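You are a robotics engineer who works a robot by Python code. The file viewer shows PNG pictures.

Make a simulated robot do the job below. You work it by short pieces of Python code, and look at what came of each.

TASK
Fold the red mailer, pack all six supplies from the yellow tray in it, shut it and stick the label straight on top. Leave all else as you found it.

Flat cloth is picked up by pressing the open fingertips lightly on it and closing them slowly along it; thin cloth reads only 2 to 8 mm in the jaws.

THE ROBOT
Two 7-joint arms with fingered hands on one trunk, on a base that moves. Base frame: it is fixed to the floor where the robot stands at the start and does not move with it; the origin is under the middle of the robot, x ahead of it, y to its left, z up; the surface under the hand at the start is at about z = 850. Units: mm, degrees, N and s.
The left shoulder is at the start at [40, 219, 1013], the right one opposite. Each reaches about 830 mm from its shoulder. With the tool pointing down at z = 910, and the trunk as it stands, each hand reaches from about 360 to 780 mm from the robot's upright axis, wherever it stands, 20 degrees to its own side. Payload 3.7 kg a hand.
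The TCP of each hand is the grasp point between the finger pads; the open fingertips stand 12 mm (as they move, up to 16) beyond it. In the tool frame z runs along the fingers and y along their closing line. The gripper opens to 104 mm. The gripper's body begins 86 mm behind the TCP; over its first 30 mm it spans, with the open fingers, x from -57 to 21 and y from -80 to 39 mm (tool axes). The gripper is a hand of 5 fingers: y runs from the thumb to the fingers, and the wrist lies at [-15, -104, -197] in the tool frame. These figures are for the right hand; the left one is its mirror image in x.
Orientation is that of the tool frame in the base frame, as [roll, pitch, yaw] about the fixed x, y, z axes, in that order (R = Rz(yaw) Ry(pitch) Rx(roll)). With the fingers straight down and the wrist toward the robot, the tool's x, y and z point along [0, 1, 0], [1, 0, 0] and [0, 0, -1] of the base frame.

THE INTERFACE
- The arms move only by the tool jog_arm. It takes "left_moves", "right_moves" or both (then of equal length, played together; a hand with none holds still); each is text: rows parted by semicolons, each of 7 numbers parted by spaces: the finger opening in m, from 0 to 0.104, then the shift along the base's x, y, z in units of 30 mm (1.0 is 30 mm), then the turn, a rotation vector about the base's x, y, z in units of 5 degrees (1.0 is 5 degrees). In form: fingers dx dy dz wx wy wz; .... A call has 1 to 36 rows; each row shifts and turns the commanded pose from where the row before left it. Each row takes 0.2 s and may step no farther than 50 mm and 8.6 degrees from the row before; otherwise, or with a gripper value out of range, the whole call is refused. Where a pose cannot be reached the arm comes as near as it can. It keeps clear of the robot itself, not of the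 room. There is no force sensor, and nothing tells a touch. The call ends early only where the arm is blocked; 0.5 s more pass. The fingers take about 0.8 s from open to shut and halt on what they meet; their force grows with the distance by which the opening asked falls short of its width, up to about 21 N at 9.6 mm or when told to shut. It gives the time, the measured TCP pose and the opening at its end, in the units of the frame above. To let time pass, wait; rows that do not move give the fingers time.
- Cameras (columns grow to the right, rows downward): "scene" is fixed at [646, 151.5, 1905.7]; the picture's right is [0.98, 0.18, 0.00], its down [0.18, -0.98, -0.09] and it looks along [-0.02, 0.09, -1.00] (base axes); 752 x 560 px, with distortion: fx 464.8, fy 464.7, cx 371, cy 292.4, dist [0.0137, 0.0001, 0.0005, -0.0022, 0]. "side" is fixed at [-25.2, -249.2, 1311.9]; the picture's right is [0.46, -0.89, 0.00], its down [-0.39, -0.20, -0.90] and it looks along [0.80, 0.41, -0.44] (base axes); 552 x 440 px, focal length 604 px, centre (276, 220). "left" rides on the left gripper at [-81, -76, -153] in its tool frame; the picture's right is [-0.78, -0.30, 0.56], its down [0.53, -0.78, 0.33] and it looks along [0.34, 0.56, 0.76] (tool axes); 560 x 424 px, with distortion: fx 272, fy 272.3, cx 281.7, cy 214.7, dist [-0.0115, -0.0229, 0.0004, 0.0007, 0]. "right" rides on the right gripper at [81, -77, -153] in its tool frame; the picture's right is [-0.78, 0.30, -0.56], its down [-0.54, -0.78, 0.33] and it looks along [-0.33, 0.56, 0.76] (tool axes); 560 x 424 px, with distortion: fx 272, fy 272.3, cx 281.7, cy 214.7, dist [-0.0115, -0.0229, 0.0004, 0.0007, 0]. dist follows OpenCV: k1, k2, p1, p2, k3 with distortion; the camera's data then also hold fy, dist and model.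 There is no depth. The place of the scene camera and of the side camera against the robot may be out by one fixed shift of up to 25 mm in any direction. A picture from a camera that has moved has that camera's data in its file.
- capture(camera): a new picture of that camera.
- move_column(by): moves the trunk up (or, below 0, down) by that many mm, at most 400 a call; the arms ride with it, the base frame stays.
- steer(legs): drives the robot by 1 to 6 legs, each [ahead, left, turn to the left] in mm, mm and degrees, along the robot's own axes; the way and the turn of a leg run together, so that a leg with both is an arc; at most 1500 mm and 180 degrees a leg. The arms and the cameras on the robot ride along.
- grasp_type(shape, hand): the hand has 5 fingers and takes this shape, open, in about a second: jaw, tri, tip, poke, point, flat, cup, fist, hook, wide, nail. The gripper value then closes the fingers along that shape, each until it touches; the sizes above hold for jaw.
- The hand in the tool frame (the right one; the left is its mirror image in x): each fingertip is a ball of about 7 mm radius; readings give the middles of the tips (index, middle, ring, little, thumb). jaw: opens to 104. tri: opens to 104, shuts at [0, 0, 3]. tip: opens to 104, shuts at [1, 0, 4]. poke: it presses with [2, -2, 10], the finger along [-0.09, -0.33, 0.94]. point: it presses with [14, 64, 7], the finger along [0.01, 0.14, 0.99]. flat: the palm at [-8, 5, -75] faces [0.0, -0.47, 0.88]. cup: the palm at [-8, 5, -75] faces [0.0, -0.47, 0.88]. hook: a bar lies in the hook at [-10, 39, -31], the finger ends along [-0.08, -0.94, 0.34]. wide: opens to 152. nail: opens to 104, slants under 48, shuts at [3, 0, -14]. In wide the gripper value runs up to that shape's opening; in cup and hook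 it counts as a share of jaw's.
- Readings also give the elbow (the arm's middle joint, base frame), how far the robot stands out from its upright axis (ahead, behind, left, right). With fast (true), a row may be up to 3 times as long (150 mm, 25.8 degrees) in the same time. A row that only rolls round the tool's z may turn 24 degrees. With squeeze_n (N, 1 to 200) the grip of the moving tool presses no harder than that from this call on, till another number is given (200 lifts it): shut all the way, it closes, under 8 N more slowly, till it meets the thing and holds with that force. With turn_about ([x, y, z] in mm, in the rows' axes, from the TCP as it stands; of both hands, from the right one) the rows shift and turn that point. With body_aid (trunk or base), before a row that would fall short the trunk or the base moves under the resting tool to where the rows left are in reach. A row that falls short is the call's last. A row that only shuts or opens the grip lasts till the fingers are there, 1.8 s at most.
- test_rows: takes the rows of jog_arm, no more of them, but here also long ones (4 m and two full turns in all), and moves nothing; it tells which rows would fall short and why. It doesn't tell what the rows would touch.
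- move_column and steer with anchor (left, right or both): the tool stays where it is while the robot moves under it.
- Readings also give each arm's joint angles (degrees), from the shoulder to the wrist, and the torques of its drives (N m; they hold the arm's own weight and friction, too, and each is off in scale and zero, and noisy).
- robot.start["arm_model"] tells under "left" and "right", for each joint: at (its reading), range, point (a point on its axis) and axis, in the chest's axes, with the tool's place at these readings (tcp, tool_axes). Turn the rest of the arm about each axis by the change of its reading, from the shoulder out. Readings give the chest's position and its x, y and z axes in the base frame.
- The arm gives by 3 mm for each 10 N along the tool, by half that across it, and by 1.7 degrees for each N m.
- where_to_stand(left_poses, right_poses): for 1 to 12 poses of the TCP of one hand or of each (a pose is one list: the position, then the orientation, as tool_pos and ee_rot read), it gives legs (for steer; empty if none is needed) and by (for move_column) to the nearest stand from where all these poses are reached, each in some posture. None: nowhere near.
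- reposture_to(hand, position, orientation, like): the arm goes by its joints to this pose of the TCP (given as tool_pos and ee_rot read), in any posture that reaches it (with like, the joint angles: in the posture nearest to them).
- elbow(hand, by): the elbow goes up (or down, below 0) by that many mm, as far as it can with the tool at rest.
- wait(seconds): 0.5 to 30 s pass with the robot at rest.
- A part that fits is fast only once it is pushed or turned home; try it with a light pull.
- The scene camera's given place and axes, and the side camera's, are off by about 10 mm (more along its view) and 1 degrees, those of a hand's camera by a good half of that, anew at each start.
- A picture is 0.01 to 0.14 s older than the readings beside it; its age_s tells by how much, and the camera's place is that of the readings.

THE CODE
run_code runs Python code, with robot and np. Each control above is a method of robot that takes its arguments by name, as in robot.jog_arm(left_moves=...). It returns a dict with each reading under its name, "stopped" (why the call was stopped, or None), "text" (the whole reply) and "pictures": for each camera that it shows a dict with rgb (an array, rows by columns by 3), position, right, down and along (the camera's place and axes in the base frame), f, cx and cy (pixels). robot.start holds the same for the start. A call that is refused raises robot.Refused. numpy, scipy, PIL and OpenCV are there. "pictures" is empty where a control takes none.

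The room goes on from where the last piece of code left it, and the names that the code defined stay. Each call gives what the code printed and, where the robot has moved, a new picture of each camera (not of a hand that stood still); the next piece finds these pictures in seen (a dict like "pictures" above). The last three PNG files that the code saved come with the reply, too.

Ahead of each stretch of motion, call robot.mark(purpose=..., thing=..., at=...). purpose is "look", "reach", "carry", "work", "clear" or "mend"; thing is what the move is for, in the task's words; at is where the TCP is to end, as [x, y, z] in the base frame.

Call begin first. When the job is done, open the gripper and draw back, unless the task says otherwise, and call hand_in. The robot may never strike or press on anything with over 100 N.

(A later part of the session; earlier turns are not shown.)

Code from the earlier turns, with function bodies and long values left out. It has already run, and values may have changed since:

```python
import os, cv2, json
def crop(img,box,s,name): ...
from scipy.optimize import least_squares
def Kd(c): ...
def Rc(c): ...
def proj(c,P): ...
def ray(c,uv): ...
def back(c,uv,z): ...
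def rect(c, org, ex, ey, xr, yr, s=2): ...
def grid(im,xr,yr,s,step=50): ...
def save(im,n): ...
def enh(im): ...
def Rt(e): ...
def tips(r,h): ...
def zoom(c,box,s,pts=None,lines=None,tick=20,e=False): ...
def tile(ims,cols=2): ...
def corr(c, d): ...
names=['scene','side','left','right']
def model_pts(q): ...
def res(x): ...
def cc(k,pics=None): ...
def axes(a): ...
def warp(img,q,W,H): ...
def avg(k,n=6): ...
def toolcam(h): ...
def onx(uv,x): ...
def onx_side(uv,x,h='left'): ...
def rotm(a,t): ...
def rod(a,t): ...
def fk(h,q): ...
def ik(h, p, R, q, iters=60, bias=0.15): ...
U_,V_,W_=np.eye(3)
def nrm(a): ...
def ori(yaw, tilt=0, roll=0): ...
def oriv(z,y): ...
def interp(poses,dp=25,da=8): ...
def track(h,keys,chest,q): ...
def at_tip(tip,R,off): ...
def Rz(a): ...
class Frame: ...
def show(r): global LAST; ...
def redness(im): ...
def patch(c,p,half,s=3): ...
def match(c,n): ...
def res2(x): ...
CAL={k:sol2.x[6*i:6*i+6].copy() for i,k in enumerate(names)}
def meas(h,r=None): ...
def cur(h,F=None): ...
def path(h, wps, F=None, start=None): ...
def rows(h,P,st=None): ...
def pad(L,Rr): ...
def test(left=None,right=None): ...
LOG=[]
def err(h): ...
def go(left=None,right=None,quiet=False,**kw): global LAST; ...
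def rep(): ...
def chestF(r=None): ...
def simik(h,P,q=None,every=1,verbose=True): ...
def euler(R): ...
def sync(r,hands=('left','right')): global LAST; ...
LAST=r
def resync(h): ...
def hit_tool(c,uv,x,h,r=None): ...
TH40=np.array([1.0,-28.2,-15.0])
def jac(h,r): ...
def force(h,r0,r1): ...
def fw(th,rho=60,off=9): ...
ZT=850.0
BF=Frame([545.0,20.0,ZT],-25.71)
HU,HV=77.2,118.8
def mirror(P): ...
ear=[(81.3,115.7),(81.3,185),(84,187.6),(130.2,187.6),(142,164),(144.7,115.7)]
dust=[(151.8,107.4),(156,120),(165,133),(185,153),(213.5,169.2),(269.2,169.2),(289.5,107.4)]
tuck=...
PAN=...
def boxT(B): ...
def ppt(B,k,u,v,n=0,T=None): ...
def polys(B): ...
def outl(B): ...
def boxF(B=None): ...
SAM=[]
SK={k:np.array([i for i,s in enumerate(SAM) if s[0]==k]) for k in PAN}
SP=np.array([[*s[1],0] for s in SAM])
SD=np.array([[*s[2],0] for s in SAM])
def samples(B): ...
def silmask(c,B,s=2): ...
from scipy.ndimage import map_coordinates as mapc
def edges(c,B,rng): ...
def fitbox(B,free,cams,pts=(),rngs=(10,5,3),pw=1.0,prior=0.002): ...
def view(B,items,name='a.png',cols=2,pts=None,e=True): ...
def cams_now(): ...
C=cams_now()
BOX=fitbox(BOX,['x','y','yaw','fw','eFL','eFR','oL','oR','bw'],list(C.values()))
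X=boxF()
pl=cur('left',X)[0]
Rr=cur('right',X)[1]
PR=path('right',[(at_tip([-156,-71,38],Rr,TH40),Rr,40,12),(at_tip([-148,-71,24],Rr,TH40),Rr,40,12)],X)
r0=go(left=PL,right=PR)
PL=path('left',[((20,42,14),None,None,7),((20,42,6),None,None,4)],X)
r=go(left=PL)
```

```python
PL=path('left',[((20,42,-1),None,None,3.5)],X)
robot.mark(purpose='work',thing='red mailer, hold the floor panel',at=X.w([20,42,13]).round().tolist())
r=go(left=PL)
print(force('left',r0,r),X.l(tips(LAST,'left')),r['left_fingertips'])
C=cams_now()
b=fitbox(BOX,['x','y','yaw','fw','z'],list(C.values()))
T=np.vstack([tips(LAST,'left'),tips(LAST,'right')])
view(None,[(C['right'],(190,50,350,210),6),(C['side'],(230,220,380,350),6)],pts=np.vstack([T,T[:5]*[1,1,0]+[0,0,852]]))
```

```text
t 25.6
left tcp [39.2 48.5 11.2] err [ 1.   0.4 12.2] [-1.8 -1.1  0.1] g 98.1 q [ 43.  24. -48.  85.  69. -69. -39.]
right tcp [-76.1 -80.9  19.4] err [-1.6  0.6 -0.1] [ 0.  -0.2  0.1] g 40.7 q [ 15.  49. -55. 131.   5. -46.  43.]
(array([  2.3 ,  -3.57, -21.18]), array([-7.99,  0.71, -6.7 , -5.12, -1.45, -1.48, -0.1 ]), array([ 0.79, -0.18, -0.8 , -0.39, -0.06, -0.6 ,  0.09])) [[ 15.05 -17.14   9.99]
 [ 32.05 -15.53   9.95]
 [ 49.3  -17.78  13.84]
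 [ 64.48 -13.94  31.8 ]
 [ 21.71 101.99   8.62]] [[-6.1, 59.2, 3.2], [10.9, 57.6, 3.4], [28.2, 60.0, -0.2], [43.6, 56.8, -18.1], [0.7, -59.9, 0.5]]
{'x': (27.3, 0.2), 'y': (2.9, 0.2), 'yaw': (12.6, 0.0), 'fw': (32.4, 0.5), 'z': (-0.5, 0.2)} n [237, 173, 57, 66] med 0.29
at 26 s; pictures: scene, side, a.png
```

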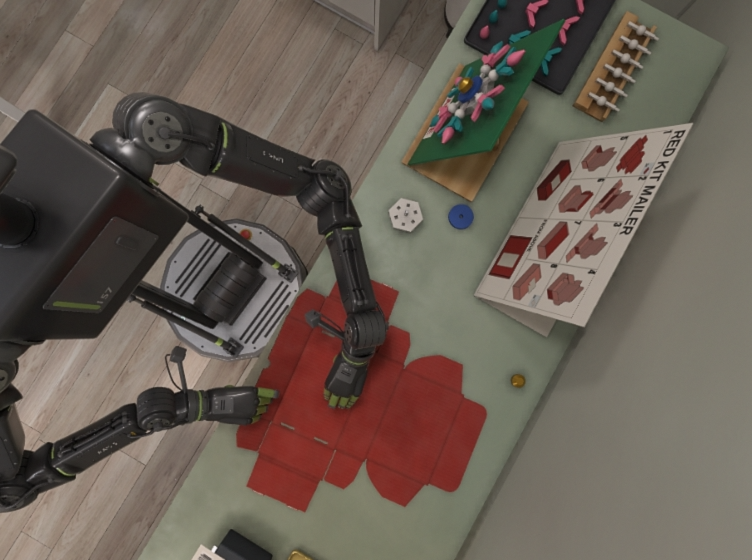

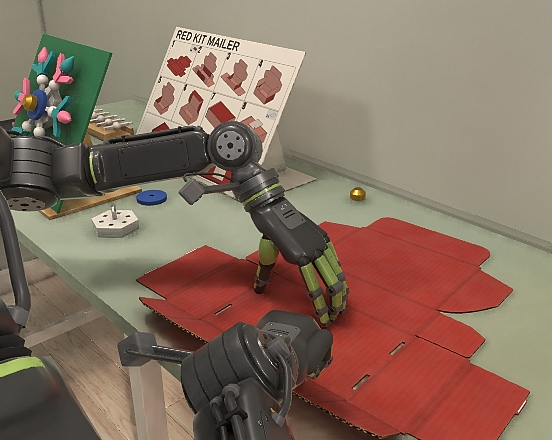

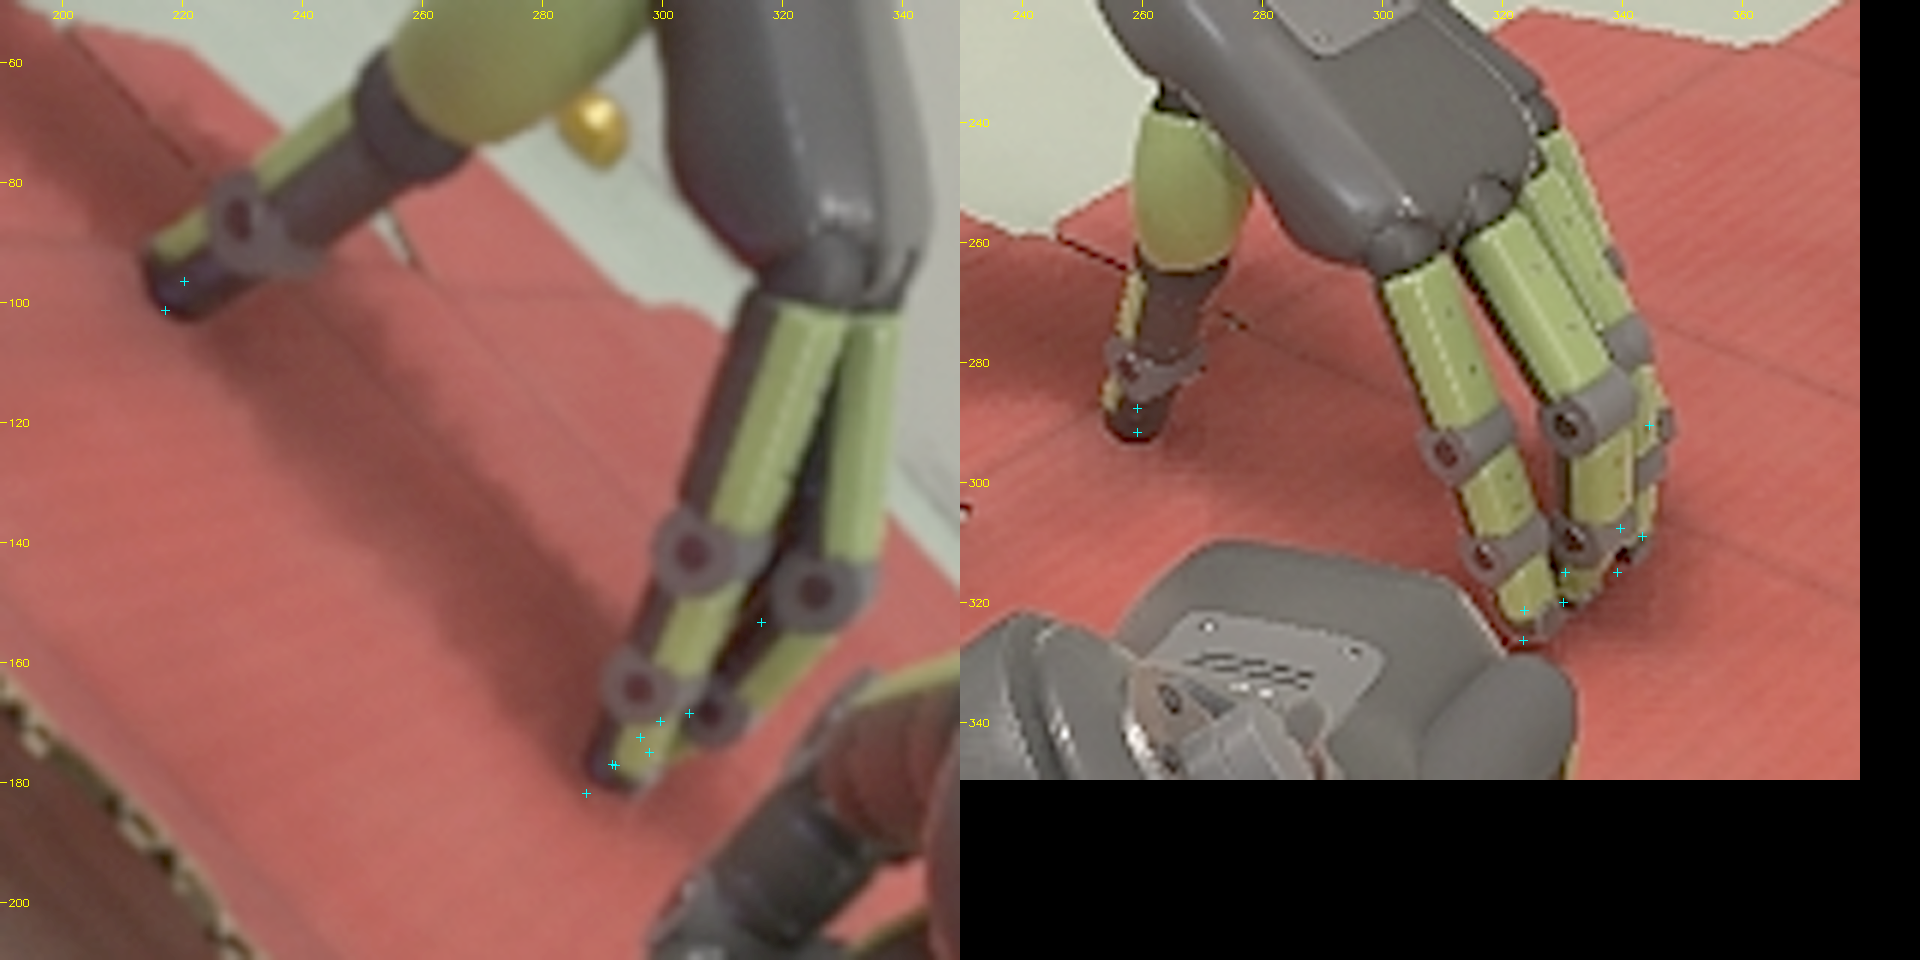

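```python
BOX.update(x=27.4,y=2.9,yaw=12.6);X=boxF()
wps=[]
for th_ in list(range(40,121,10))+[126,130,130]:
    u,w=fw(th_,56,8.5); wps.append((at_tip([u,-71,w],Rr,TH40),Rr,40,30))
for th_ in (115,98,80):
    u,w=fw(th_,56,8.5); wps.append((at_tip([u,-71,w],Rr,TH40),Rr,40,30))
PR=path('right',wps,X)
t=test(right=PR)
robot.mark(purpose='work',thing='red mailer, front wall',at=PR[11][0].round().tolist())
r=go(right=PR[:12])
Cpk=cams_now(); Spk=LAST
bpk=dict(BOX);bpk['fw']=128
bpk=fitbox(bpk,['x','y','yaw','fw'],list(Cpk.values()))
view(bpk,[(Cpk['scene'],(220,250,500,530),2.2),(Cpk['right'],None,1.4),(Cpk['side'],(100,180,552,440),1.7),(Cpk['left'],None,1.4)])
print(force('right',r0,r)[0])
```

```text
15 rows: every row is in reach
right fingertips at the last pose, as now bent (base frame): [[513.0, -28.0, 923.0], [475.0, -45.0, 944.0], [472.0, -61.0, 950.0], [470.0, -73.0, 956.0], [462.0, -37.0, 905.0]]
t 28.5
left tcp [41.2 48.  12.2] err [ 3.  -0.1 13.2] [-1.2 -1.1  0.6] g 101.9 q [ 43.  24. -48.  85.  69. -69. -39.]
right tcp [ 20.6 -58.   49. ] err [-1.9  1.6  3.1] [ 0.2 -0.3  0.2] g 40.7 q [ 32.  40. -56. 117.  21. -48.  34.]
{'x': (30.9, 0.1), 'y': (1.2, 0.2), 'yaw': (13.8, 0.0), 'fw': (128.7, 0.6)} n [257, 219, 90, 125] med 0.32
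[12.32  6.54 -4.1 ]
at 28 s; pictures: scene, right, left, side, a.png
```

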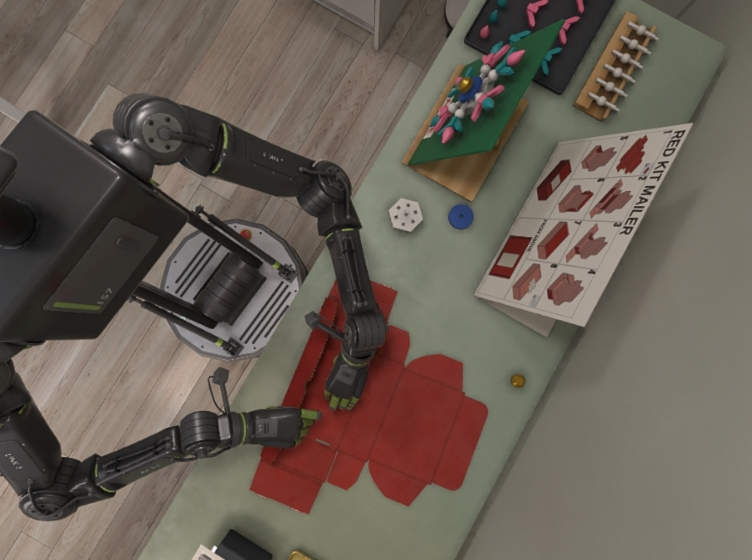

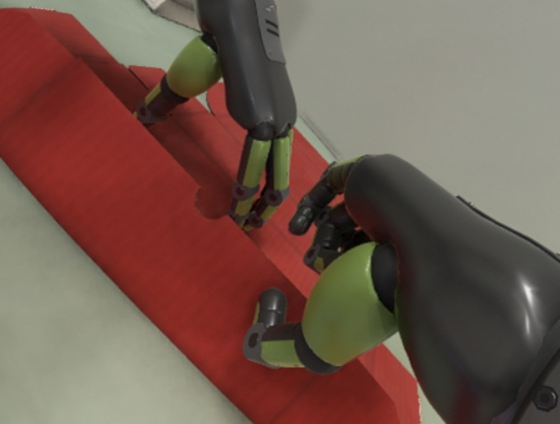

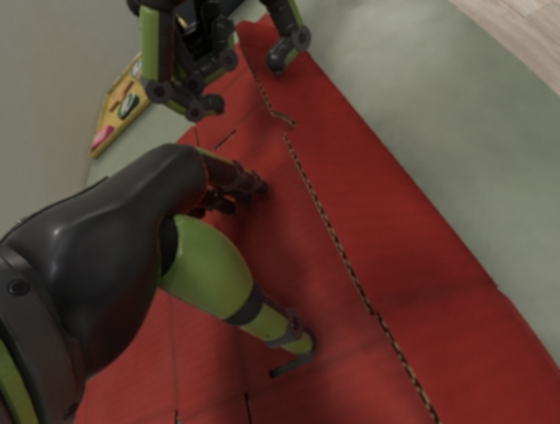

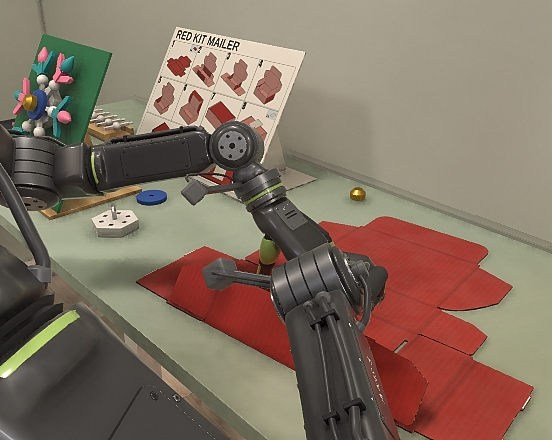

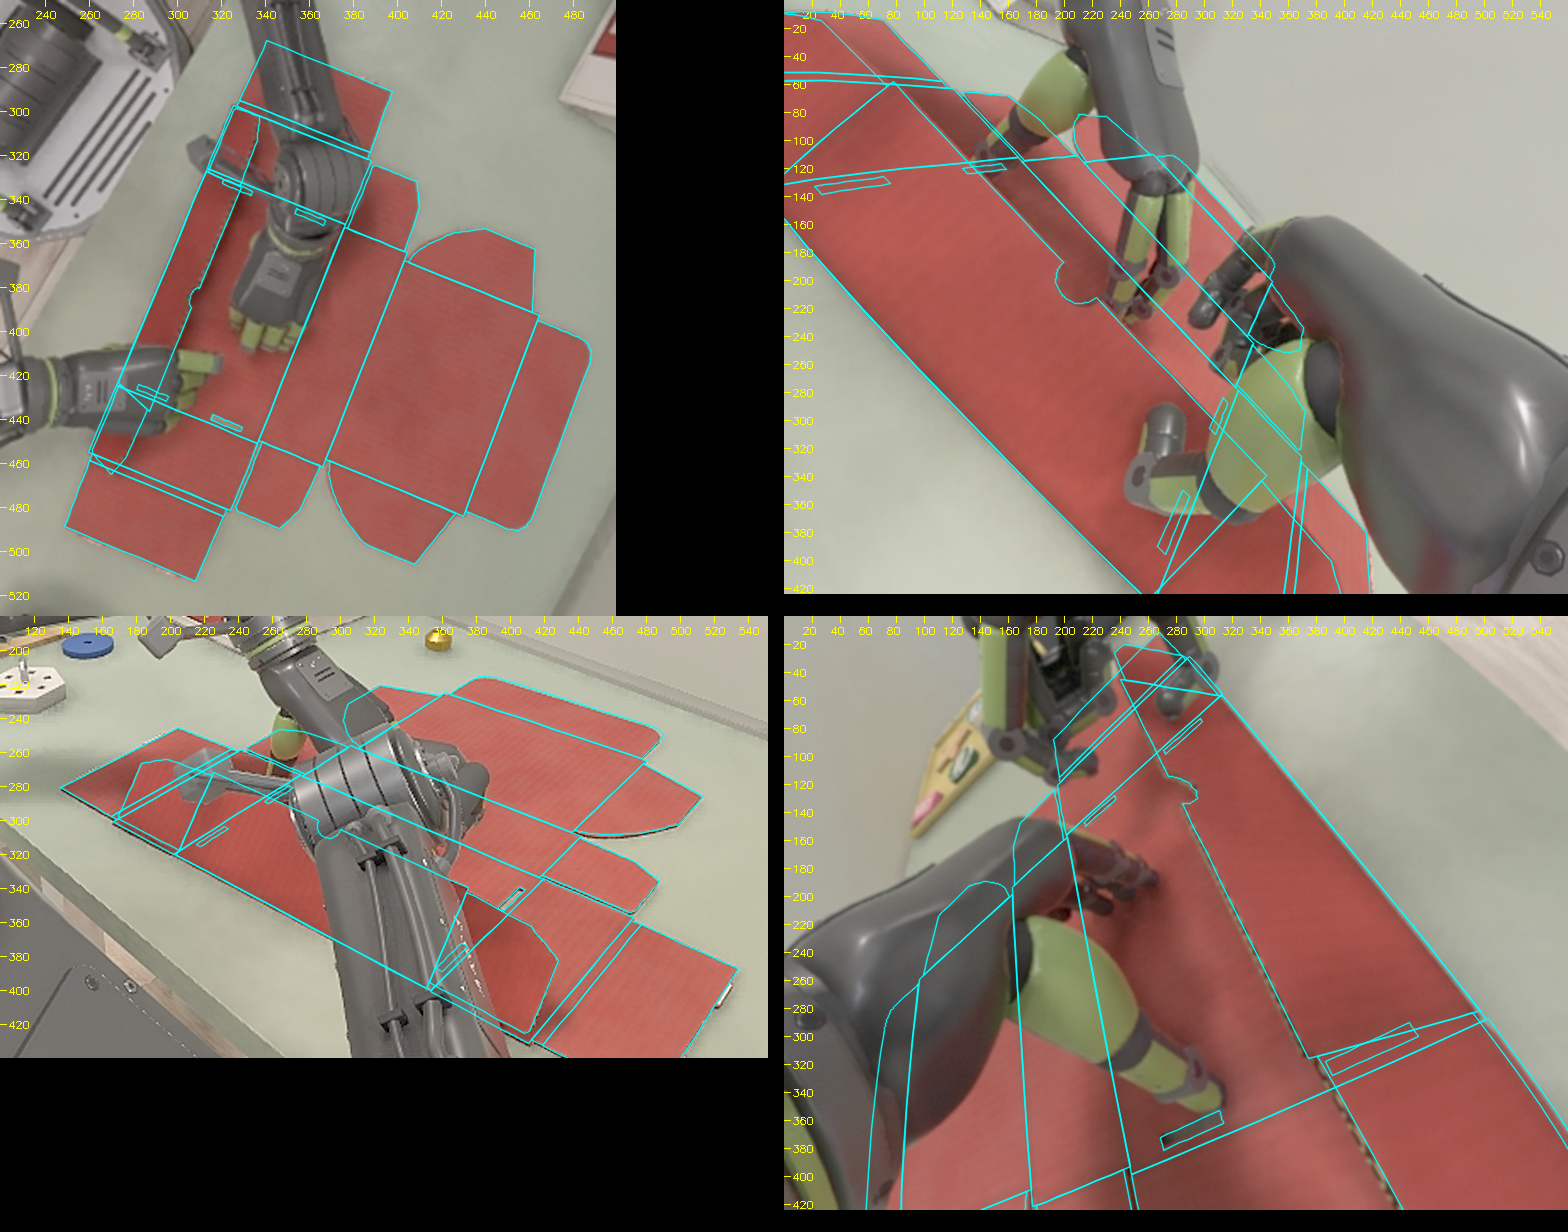

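```python
BOX=bpk;X=boxF();Rr=cur('right',X)[1]
wps=[]
for th_ in (112,95,78):
    u,w=fw(th_,56,8.5); wps.append((at_tip([u,-71,w],Rr,TH40),Rr,40,30))
PR=path('right',wps,X)
robot.mark(purpose='clear',thing='red mailer, front wall',at=PR[-1][0].round().tolist())
r=go(right=PR)
C=cams_now();BOX['fw']=85
BOX=fitbox(BOX,['x','y','yaw','fw'],list(C.values()))
def std(B=None,s=1.0,name='a.png',pts=None):
    B=BOX if B is None else B
    u=proj(C['scene'],BF.w([B['x']+40,B['y'],0])).round().astype(int)
    view(B,[(C['scene'],(u[0]-140,max(0,u[1]-140),u[0]+140,min(560,u[1]+140)),2.1*s),(C['right'],None,1.35*s),(C['side'],(100,90,552,440),1.65*s),(C['left'],None,1.35*s)],name,pts=pts)
std();print(X.l(tips(LAST,'right')[4]))
```

```text
t 30.3
left tcp [41.1 47.6 12.5] err [ 2.9 -0.6 13.5] [-1.5 -1.3  0.5] g 95.7 q [ 43.  24. -48.  85.  69. -69. -39.]
right tcp [-19.8 -73.6  50.4] err [ 0.5  0.1 -0.2] [ 0.1 -0.2  0.1] g 40.7 q [ 26.  45. -54. 125.  17. -49.  37.]
{'x': (30.4, 0.2), 'y': (0.8, 0.2), 'yaw': (13.9, 0.0), 'fw': (77.7, 0.4)} n [234, 164, 32, 65] med 0.23
[-98.48 -68.88  54.18]
at 31 s; pictures: scene, right, left, side, a.png
```

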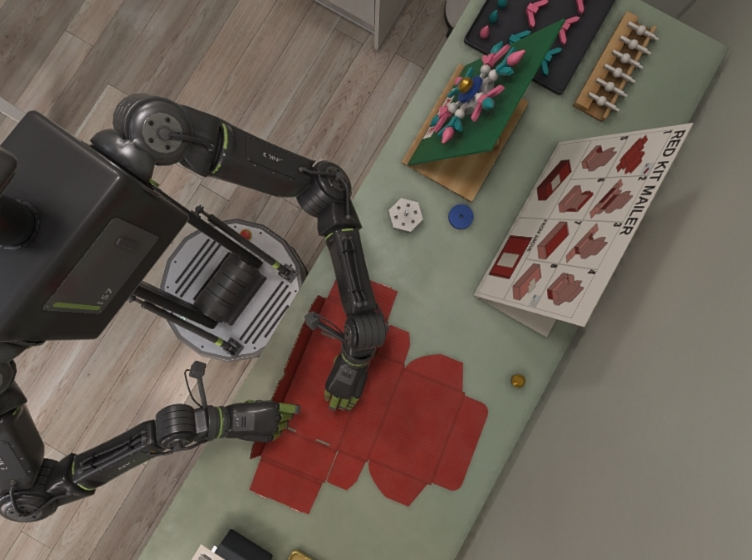

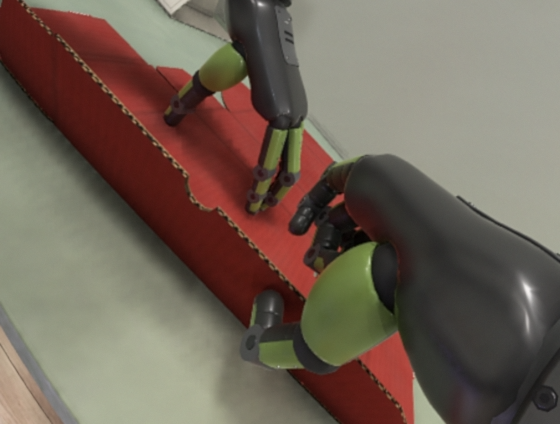

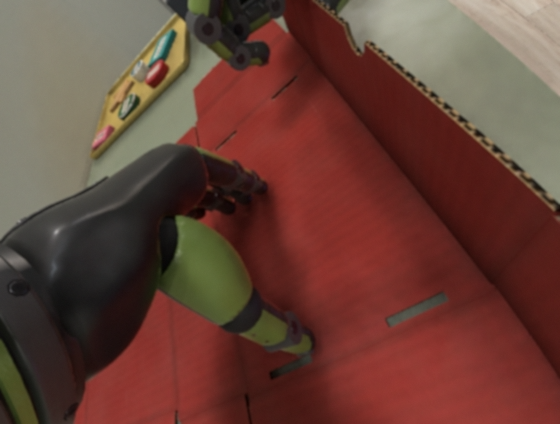

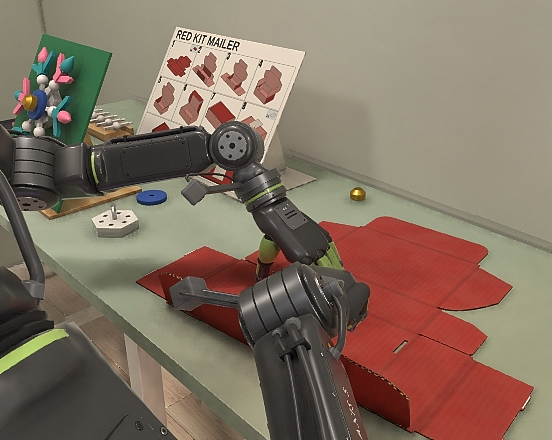

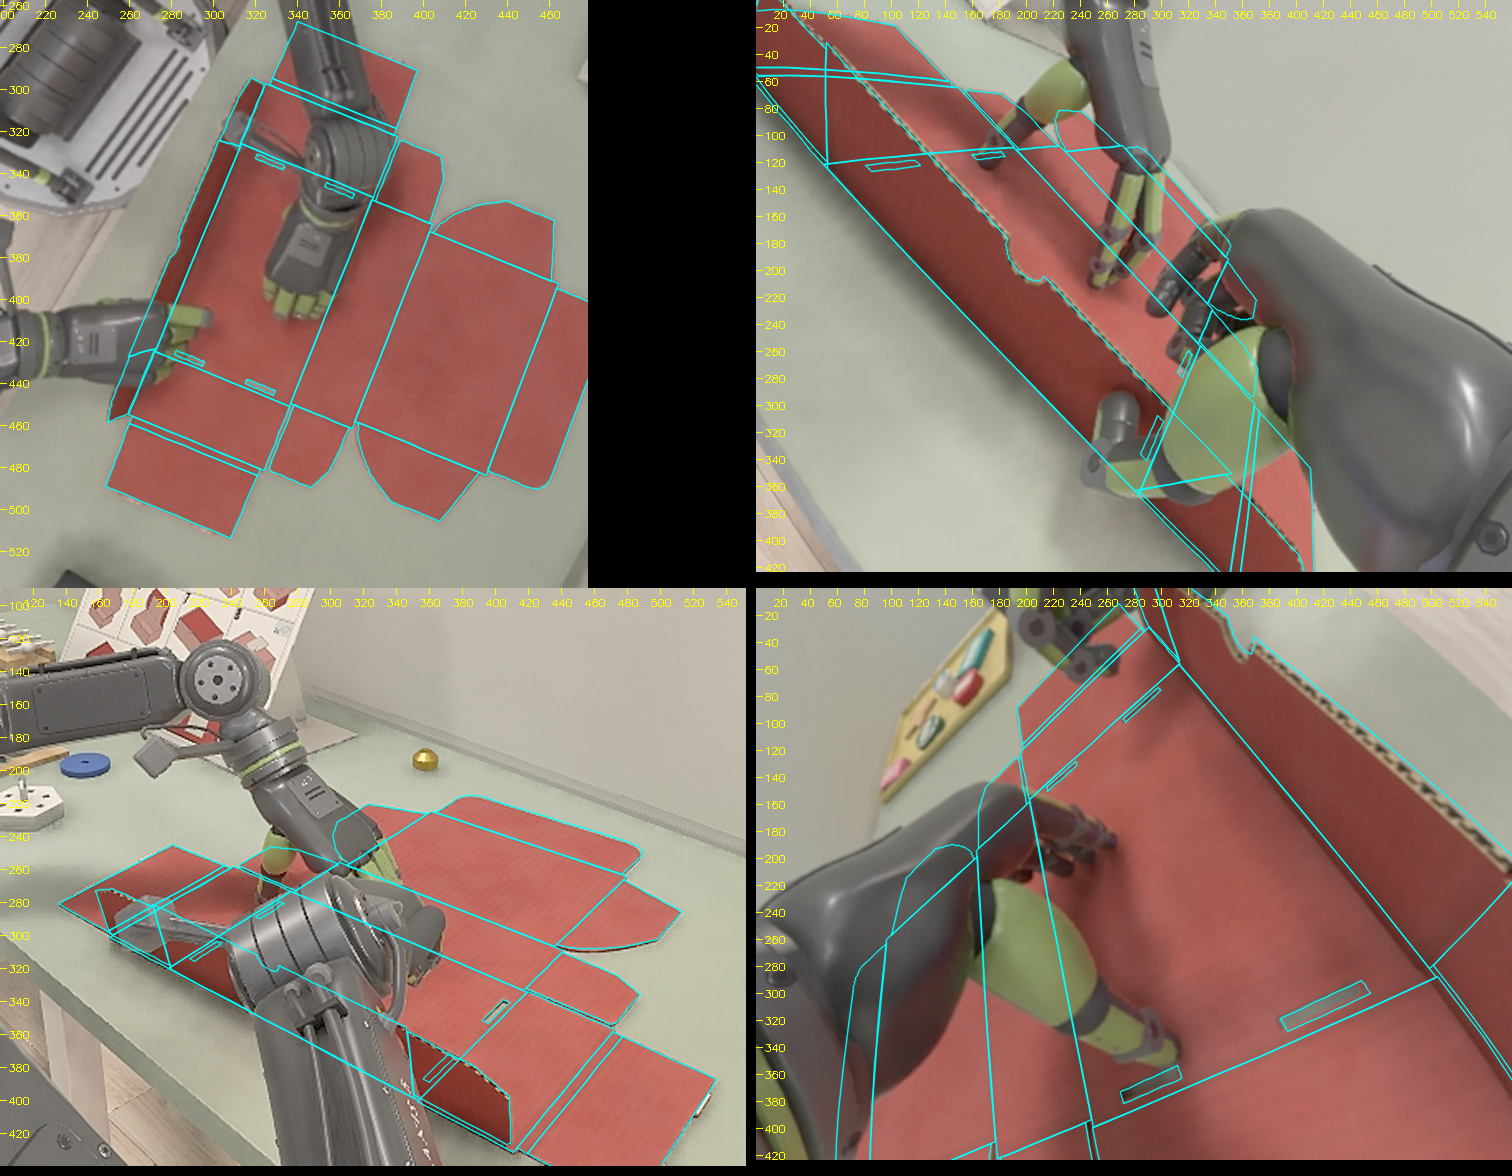

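```python
X=boxF();Rr=cur('right',X)[1]
wps=[]
for th_ in (67,56):
    u,w=fw(th_,56,8.5); wps.append((at_tip([u,-71,w],Rr,TH40),Rr,40,30))
PR=path('right',wps,X)
robot.mark(purpose='clear',thing='red mailer, front wall',at=PR[-1][0].round().tolist())
r=go(right=PR)
C=cams_now();BOX['fw']=70
BOX=fitbox(BOX,['x','y','yaw','fw'],list(C.values()),rngs=(14,8,3))
std(s=0.8);print(X.l(tips(LAST,'right')[4]))
```

```text
t 31.5
left tcp [40.8 46.  13.2] err [ 2.6 -2.2 14.2] [-1.5 -1.3  0.5] g 92.6 q [ 43.  24. -48.  85.  69. -69. -39.]
right tcp [-39.3 -79.   39. ] err [-0.8 -0.4 -0.2] [ 0.1 -0.2  0.1] g 40.7 q [ 23.  47. -55. 127.  13. -48.  40.]
{'x': (30.4, 0.2), 'y': (0.9, 0.2), 'yaw': (13.9, 0.0), 'fw': (64.0, 0.4)} n [239, 163, 31, 70] med 0.25
[-116.29  -69.68   43.37]
at 32 s; pictures: scene, right, side, a.png
```

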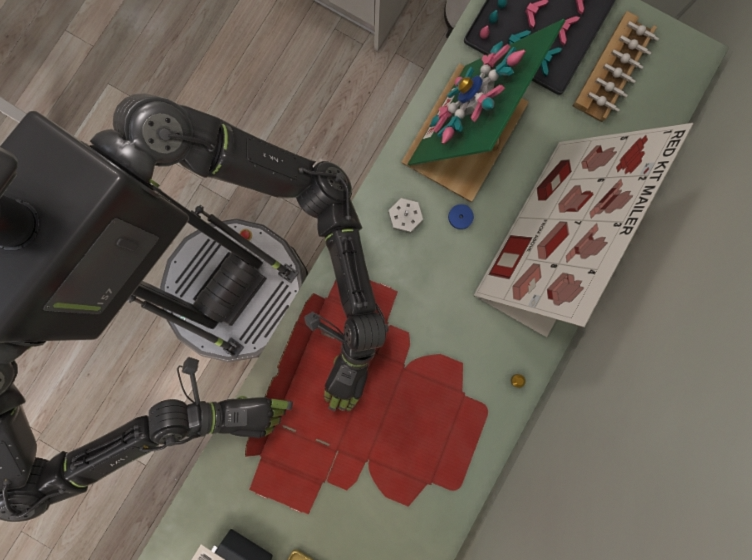

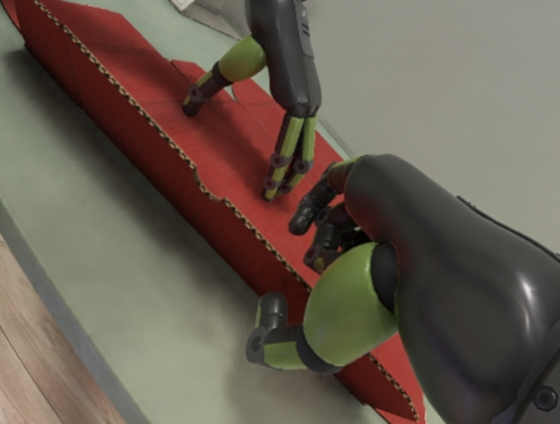

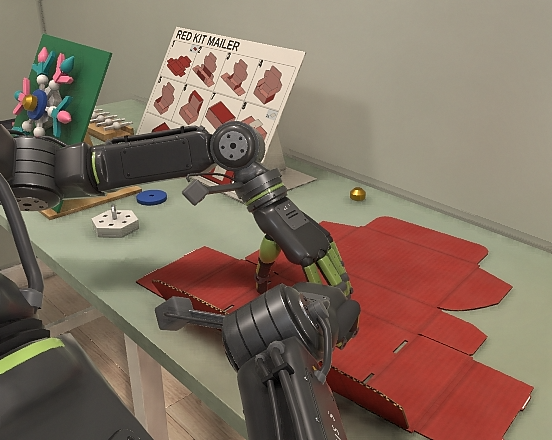

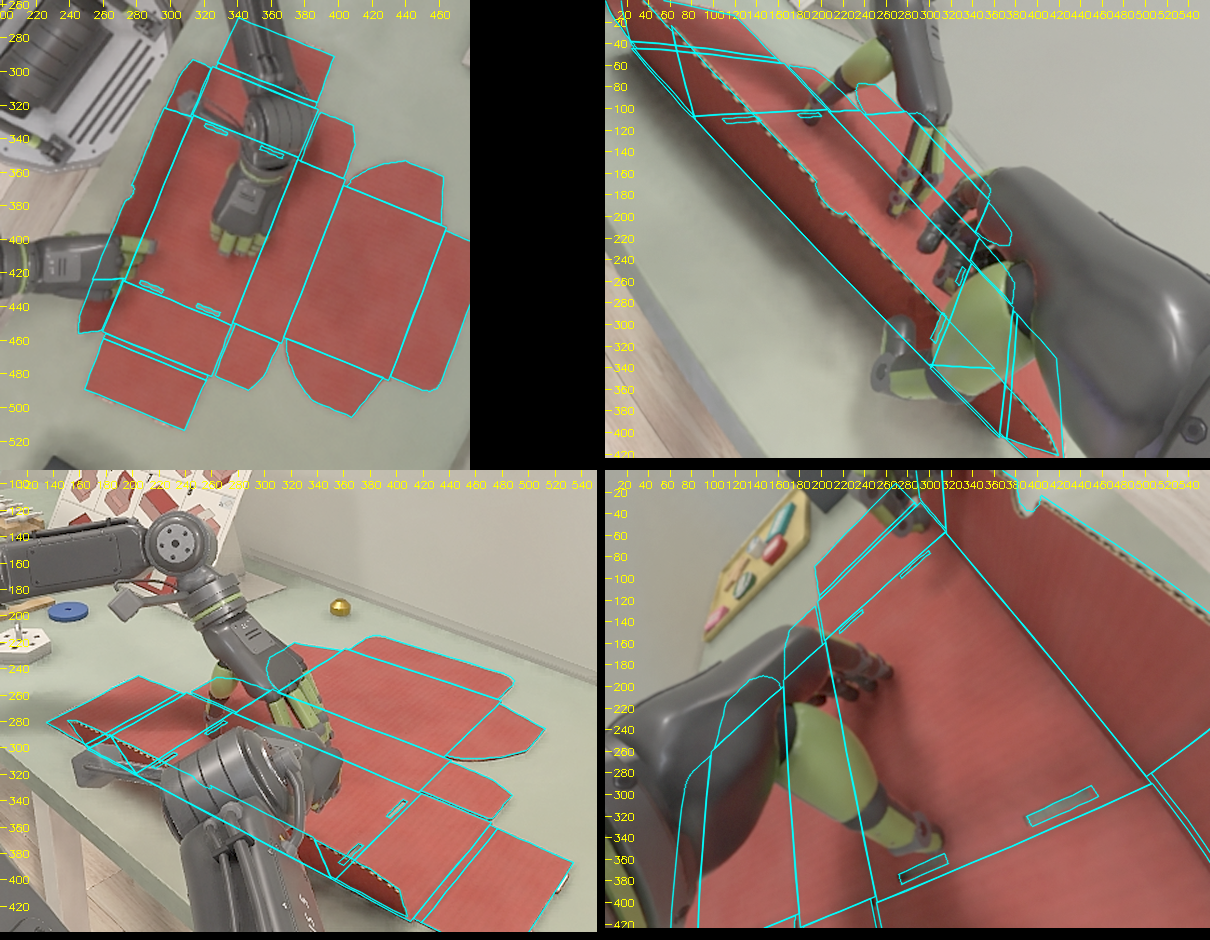

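```python
r=robot.wait(seconds=0.5) if False else LAST
print(LAST['left_fingertips'],X.l(tips(LAST,'left')),force('left',r0,LAST)[0])
for r in LOG[-4:]: print(r['left_fingertips'],r['left_grip_width'])
```

```text
[[-6.1, 59.2, 3.2], [10.4, 60.3, 3.8], [28.2, 60.0, -0.2], [43.6, 55.8, -19.7], [-0.5, -59.2, 0.6]] [[ 14.07 -17.9   11.66]
 [ 30.56 -19.24  11.35]
 [ 48.3  -19.07  15.62]
 [ 63.46 -14.51  35.23]
 [ 21.33 100.44  10.84]] [ -1.43  -0.2  -20.95]
[[-6.1, 59.2, 3.2], [10.9, 57.6, 3.4], [28.2, 60.0, -0.2], [43.6, 56.8, -18.1], [0.7, -59.9, 0.5]] 98.1
[[-6.1, 59.2, 3.2], [10.5, 61.4, 2.8], [28.2, 60.0, -0.2], [43.6, 55.8, -19.7], [-1.0, -60.2, 1.2]] 101.9
[[-6.1, 59.2, 3.2], [11.9, 61.2, 4.0], [28.2, 60.0, -0.2], [43.6, 55.8, -19.7], [0.5, -60.0, 1.2]] 95.7
[[-6.1, 59.2, 3.2], [10.4, 60.3, 3.8], [28.2, 60.0, -0.2], [43.6, 55.8, -19.7], [-0.5, -59.2, 0.6]] 92.6
at 32 s; pictures: none, as the robot has not moved
```

```python
X=boxF();Rr=cur('right',X)[1]
def arcF(ths,v=-82,rho=58,off=8.0):
    return [(at_tip([fw(t,rho,off)[0],v,fw(t,rho,off)[1]],Rr,TH40),Rr,40,30) for t in ths]
robot.mark(purpose='work',thing='red mailer, front wall',at=path('right',arcF([175]),X)[-1][0].round().tolist())
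r=go(right=path('right',arcF([72,88,104,120,135,150]),X))
if np.linalg.norm(err('right')[0])<8:
    r=go(right=path('right',arcF([162,173]),X))
C=cams_now();b=dict(BOX);b['fw']=168
b=fitbox(b,['x','y','yaw','fw'],list(C.values()),rngs=(10,6,3))
std(b,s=0.8);print(X.l(tips(LAST,'right')[4]))
```

```text
t 33.5
left tcp [41.3 46.4 13.3] err [ 3.  -1.8 14.3] [-1.5 -1.5  0.7] g 92.1 q [ 43.  24. -48.  85.  69. -69. -39.]
right tcp [ 41.7 -69.3  40. ] err [-4.5 -0.3  6.5] [ 0.1 -0.1  0.1] g 41.0 q [ 35.  40. -56. 111.  25. -44.  31.]
t 34.4
left tcp [40.  48.8 13.5] err [ 1.8  0.6 14.5] [-1.3 -1.8  0.8] g 90.0 q [ 43.  24. -48.  85.  69. -69. -39.]
right tcp [ 49.8 -66.7  31.9] err [-6.5 -0.3 19.3] [ 0.2 -0.6  0.2] g 38.1 q [ 35.  39. -57. 108.  25. -42.  30.]
{'x': (37.4, 0.2), 'y': (5.4, 0.2), 'yaw': (17.3, 0.1), 'fw': (22.1, 16.3)} n [191, 168, 9, 55] med 0.26
[-24.55 -79.75  40.75]
at 35 s; pictures: scene, right, left, side, a.png
```

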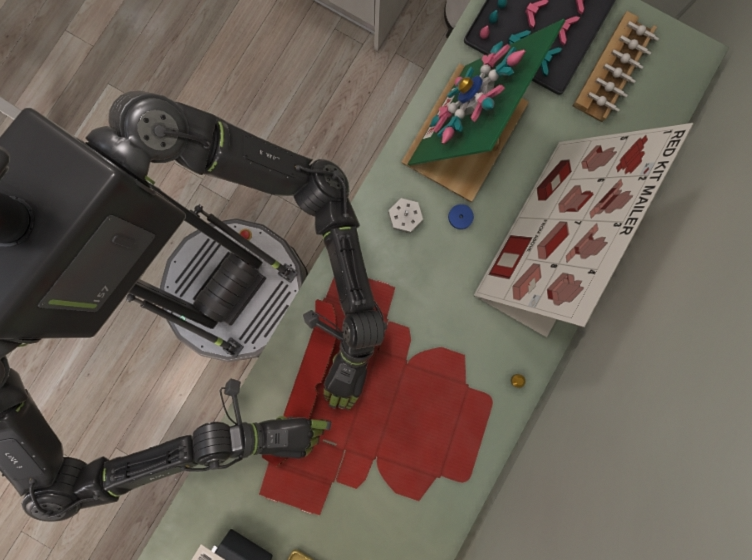

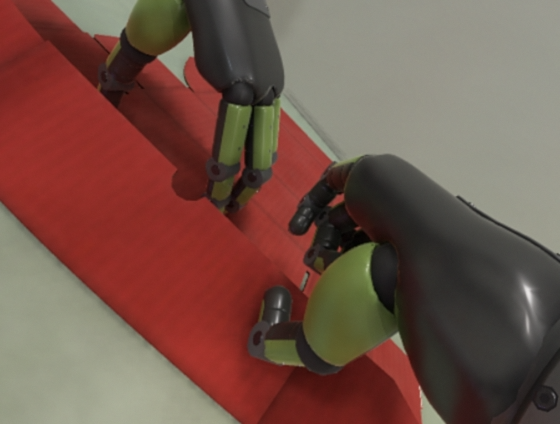

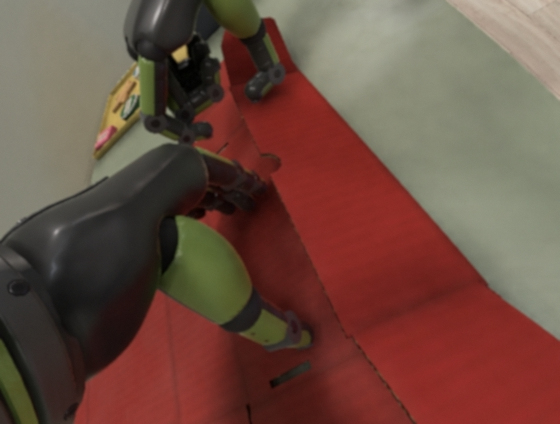

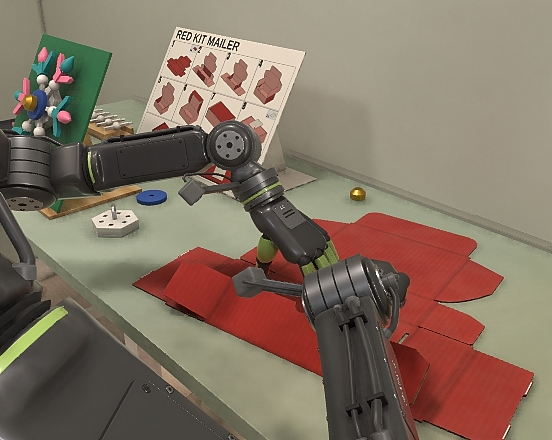

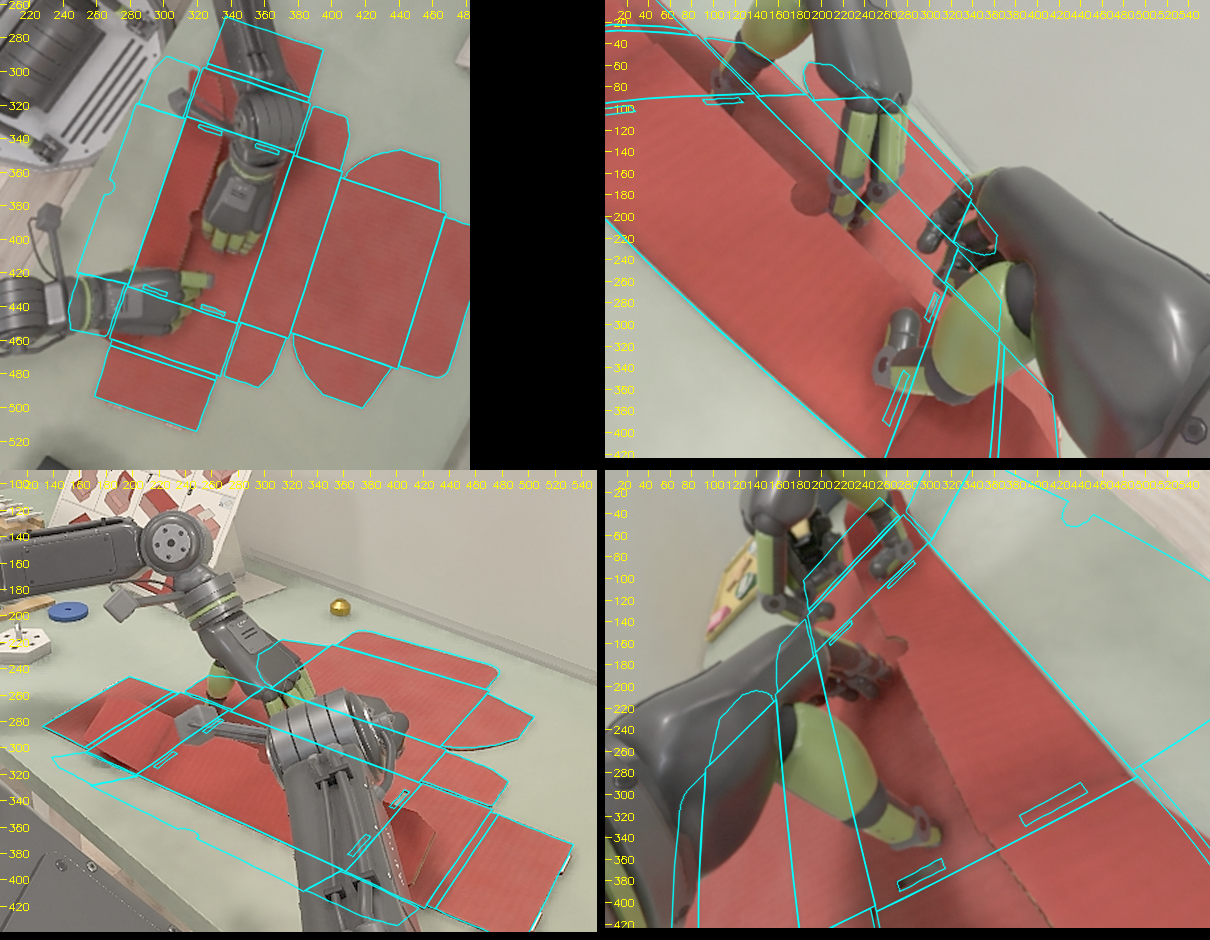

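```python
b['fw']=145
X2=boxF(b);print(X2.l(tips(LAST,'right')[[0,4]]),X2.l(tips(LAST,'left')))
print('F',force('right',LOG[-3],LOG[-1])[0],force('right',LOG[-3],LOG[-2])[0])
pts=[(C['left'],'fw',-147.7,115.7,(352,338)),(C['left'],'fw',-147.7,10,(271,174)),(C['right'],'fw',-147.7,-10,(206,197)),(C['side'],'eFL',-130.2,187.6,(183,262))]
b=fitbox(b,['x','y','yaw','fw'],list(C.values()),pts=pts,rngs=(3,3))
view(b,[(C['left'],(130,0,460,424),2.6),(C['right'],(0,0,330,424),2.6)])
```

```text
[[  8.28 -65.61  54.39]
 [-37.35 -80.37  40.75]] [[  5.42 -18.11  11.9 ]
 [ 22.36 -14.07  10.88]
 [ 39.5  -21.09  16.22]
 [ 54.67 -17.32  35.98]
 [ 18.5   95.89  11.04]]
F [ 41.88  20.08 -37.96] [ 21.88  12.59 -13.26]
{'x': (38.4, 0.1), 'y': (5.8, 0.2), 'yaw': (17.3, 0.0), 'fw': (147.1, 0.7)} n [249, 221, 74, 99] med 0.48
at 35 s; pictures: a.png
```

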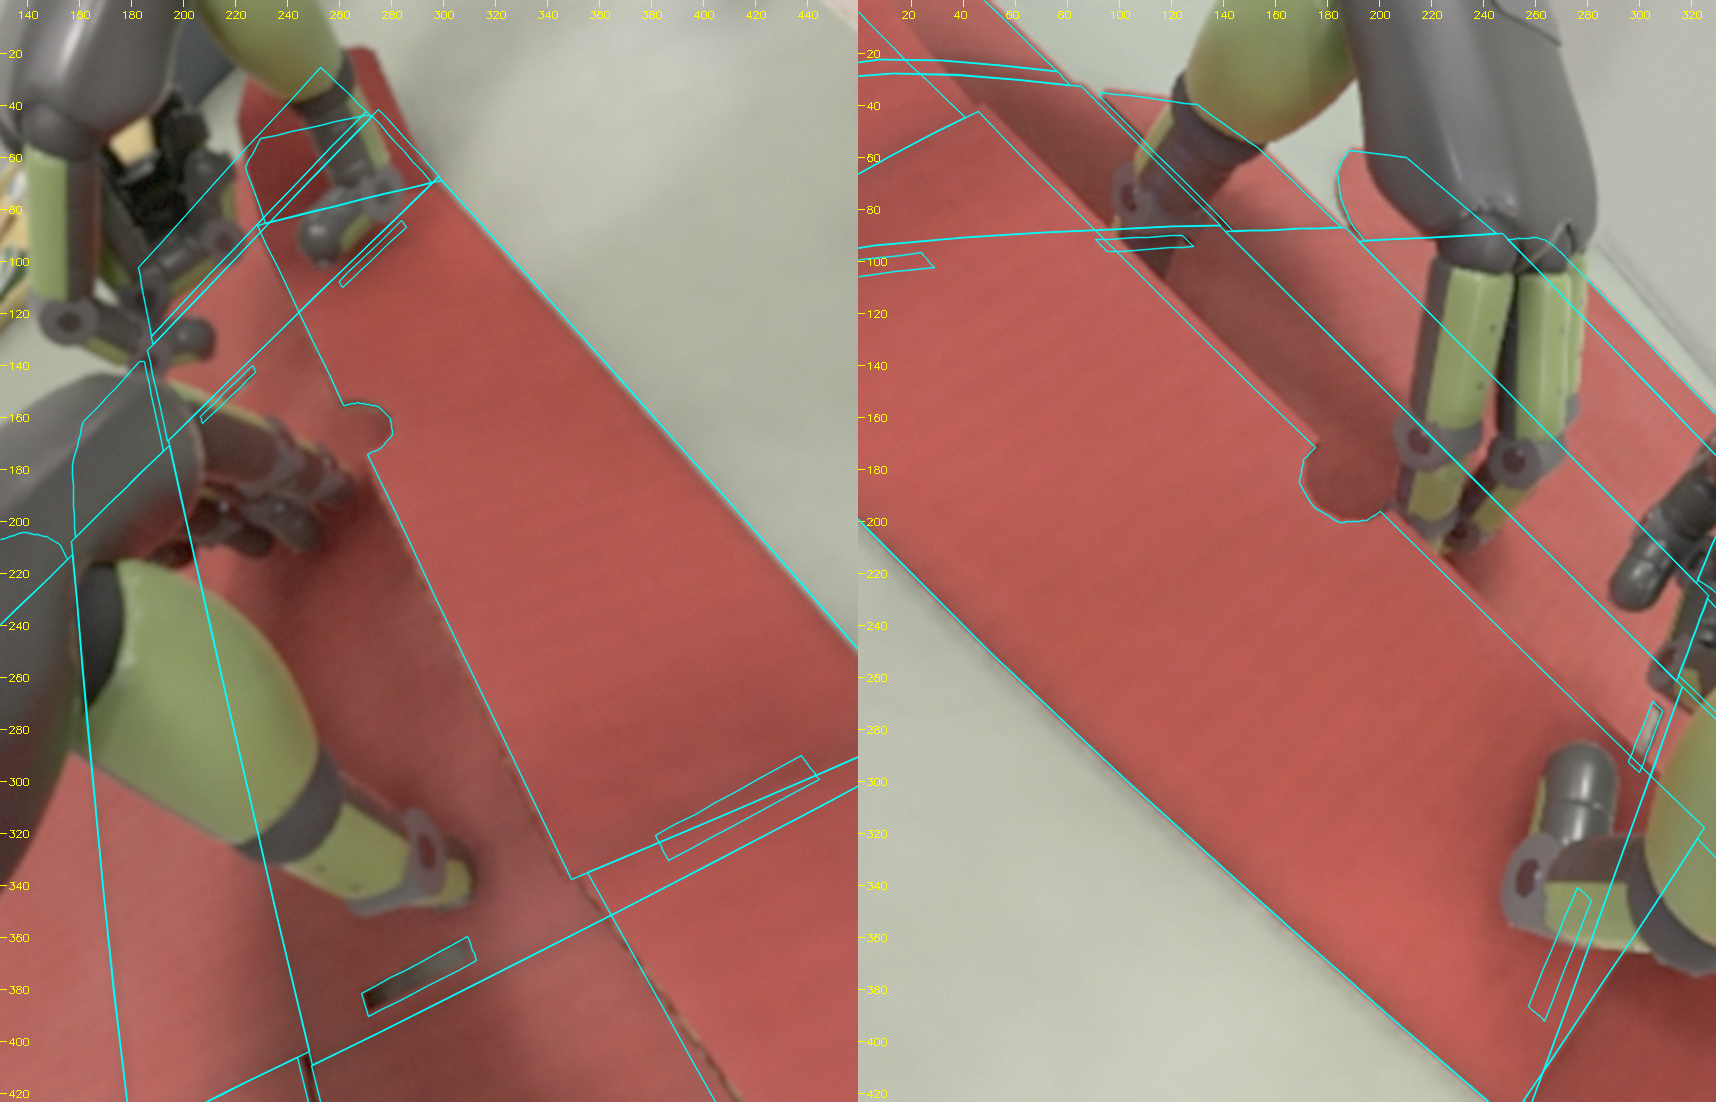

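```python
Cpk2=C;bpk2=dict(b)
BOX.update(x=b['x'],y=b['y'],yaw=b['yaw']);X=boxF();Rr=cur('right',X)[1]
PR=path('right',arcF([140,122,104,86,68,58],v=-80,rho=56,off=8.5),X)
robot.mark(purpose='clear',thing='red mailer, front wall',at=PR[-1][0].round().tolist())
r=go(right=PR)
C=cams_now();BOX['fw']=72
BOX=fitbox(BOX,['x','y','yaw','fw','eFL','eFR'],list(C.values()),rngs=(14,8,3))
std(s=1);print(X.l(tips(LAST,'right')[4]))
```

```text
t 36.4
left tcp [40.7 48.8 11.6] err [ 2.4  0.6 12.6] [-0.9 -0.9  0.4] g 92.9 q [ 44.  24. -48.  86.  69. -70. -38.]
right tcp [-20.4 -88.1  40.1] err [ 0.  -0.7 -0.4] [ 0.1 -0.2  0.1] g 40.8 q [ 26.  48. -55. 124.  17. -46.  38.]
{'x': (37.3, 0.2), 'y': (5.4, 0.2), 'yaw': (17.3, 0.0), 'fw': (75.2, 0.4), 'eFL': (-9.1, 0.8), 'eFR': (-7.7, 0.4)} n [238, 177, 43, 63] med 0.27
[-113.87  -81.     44.55]
at 37 s; pictures: scene, right, side, a.png
```

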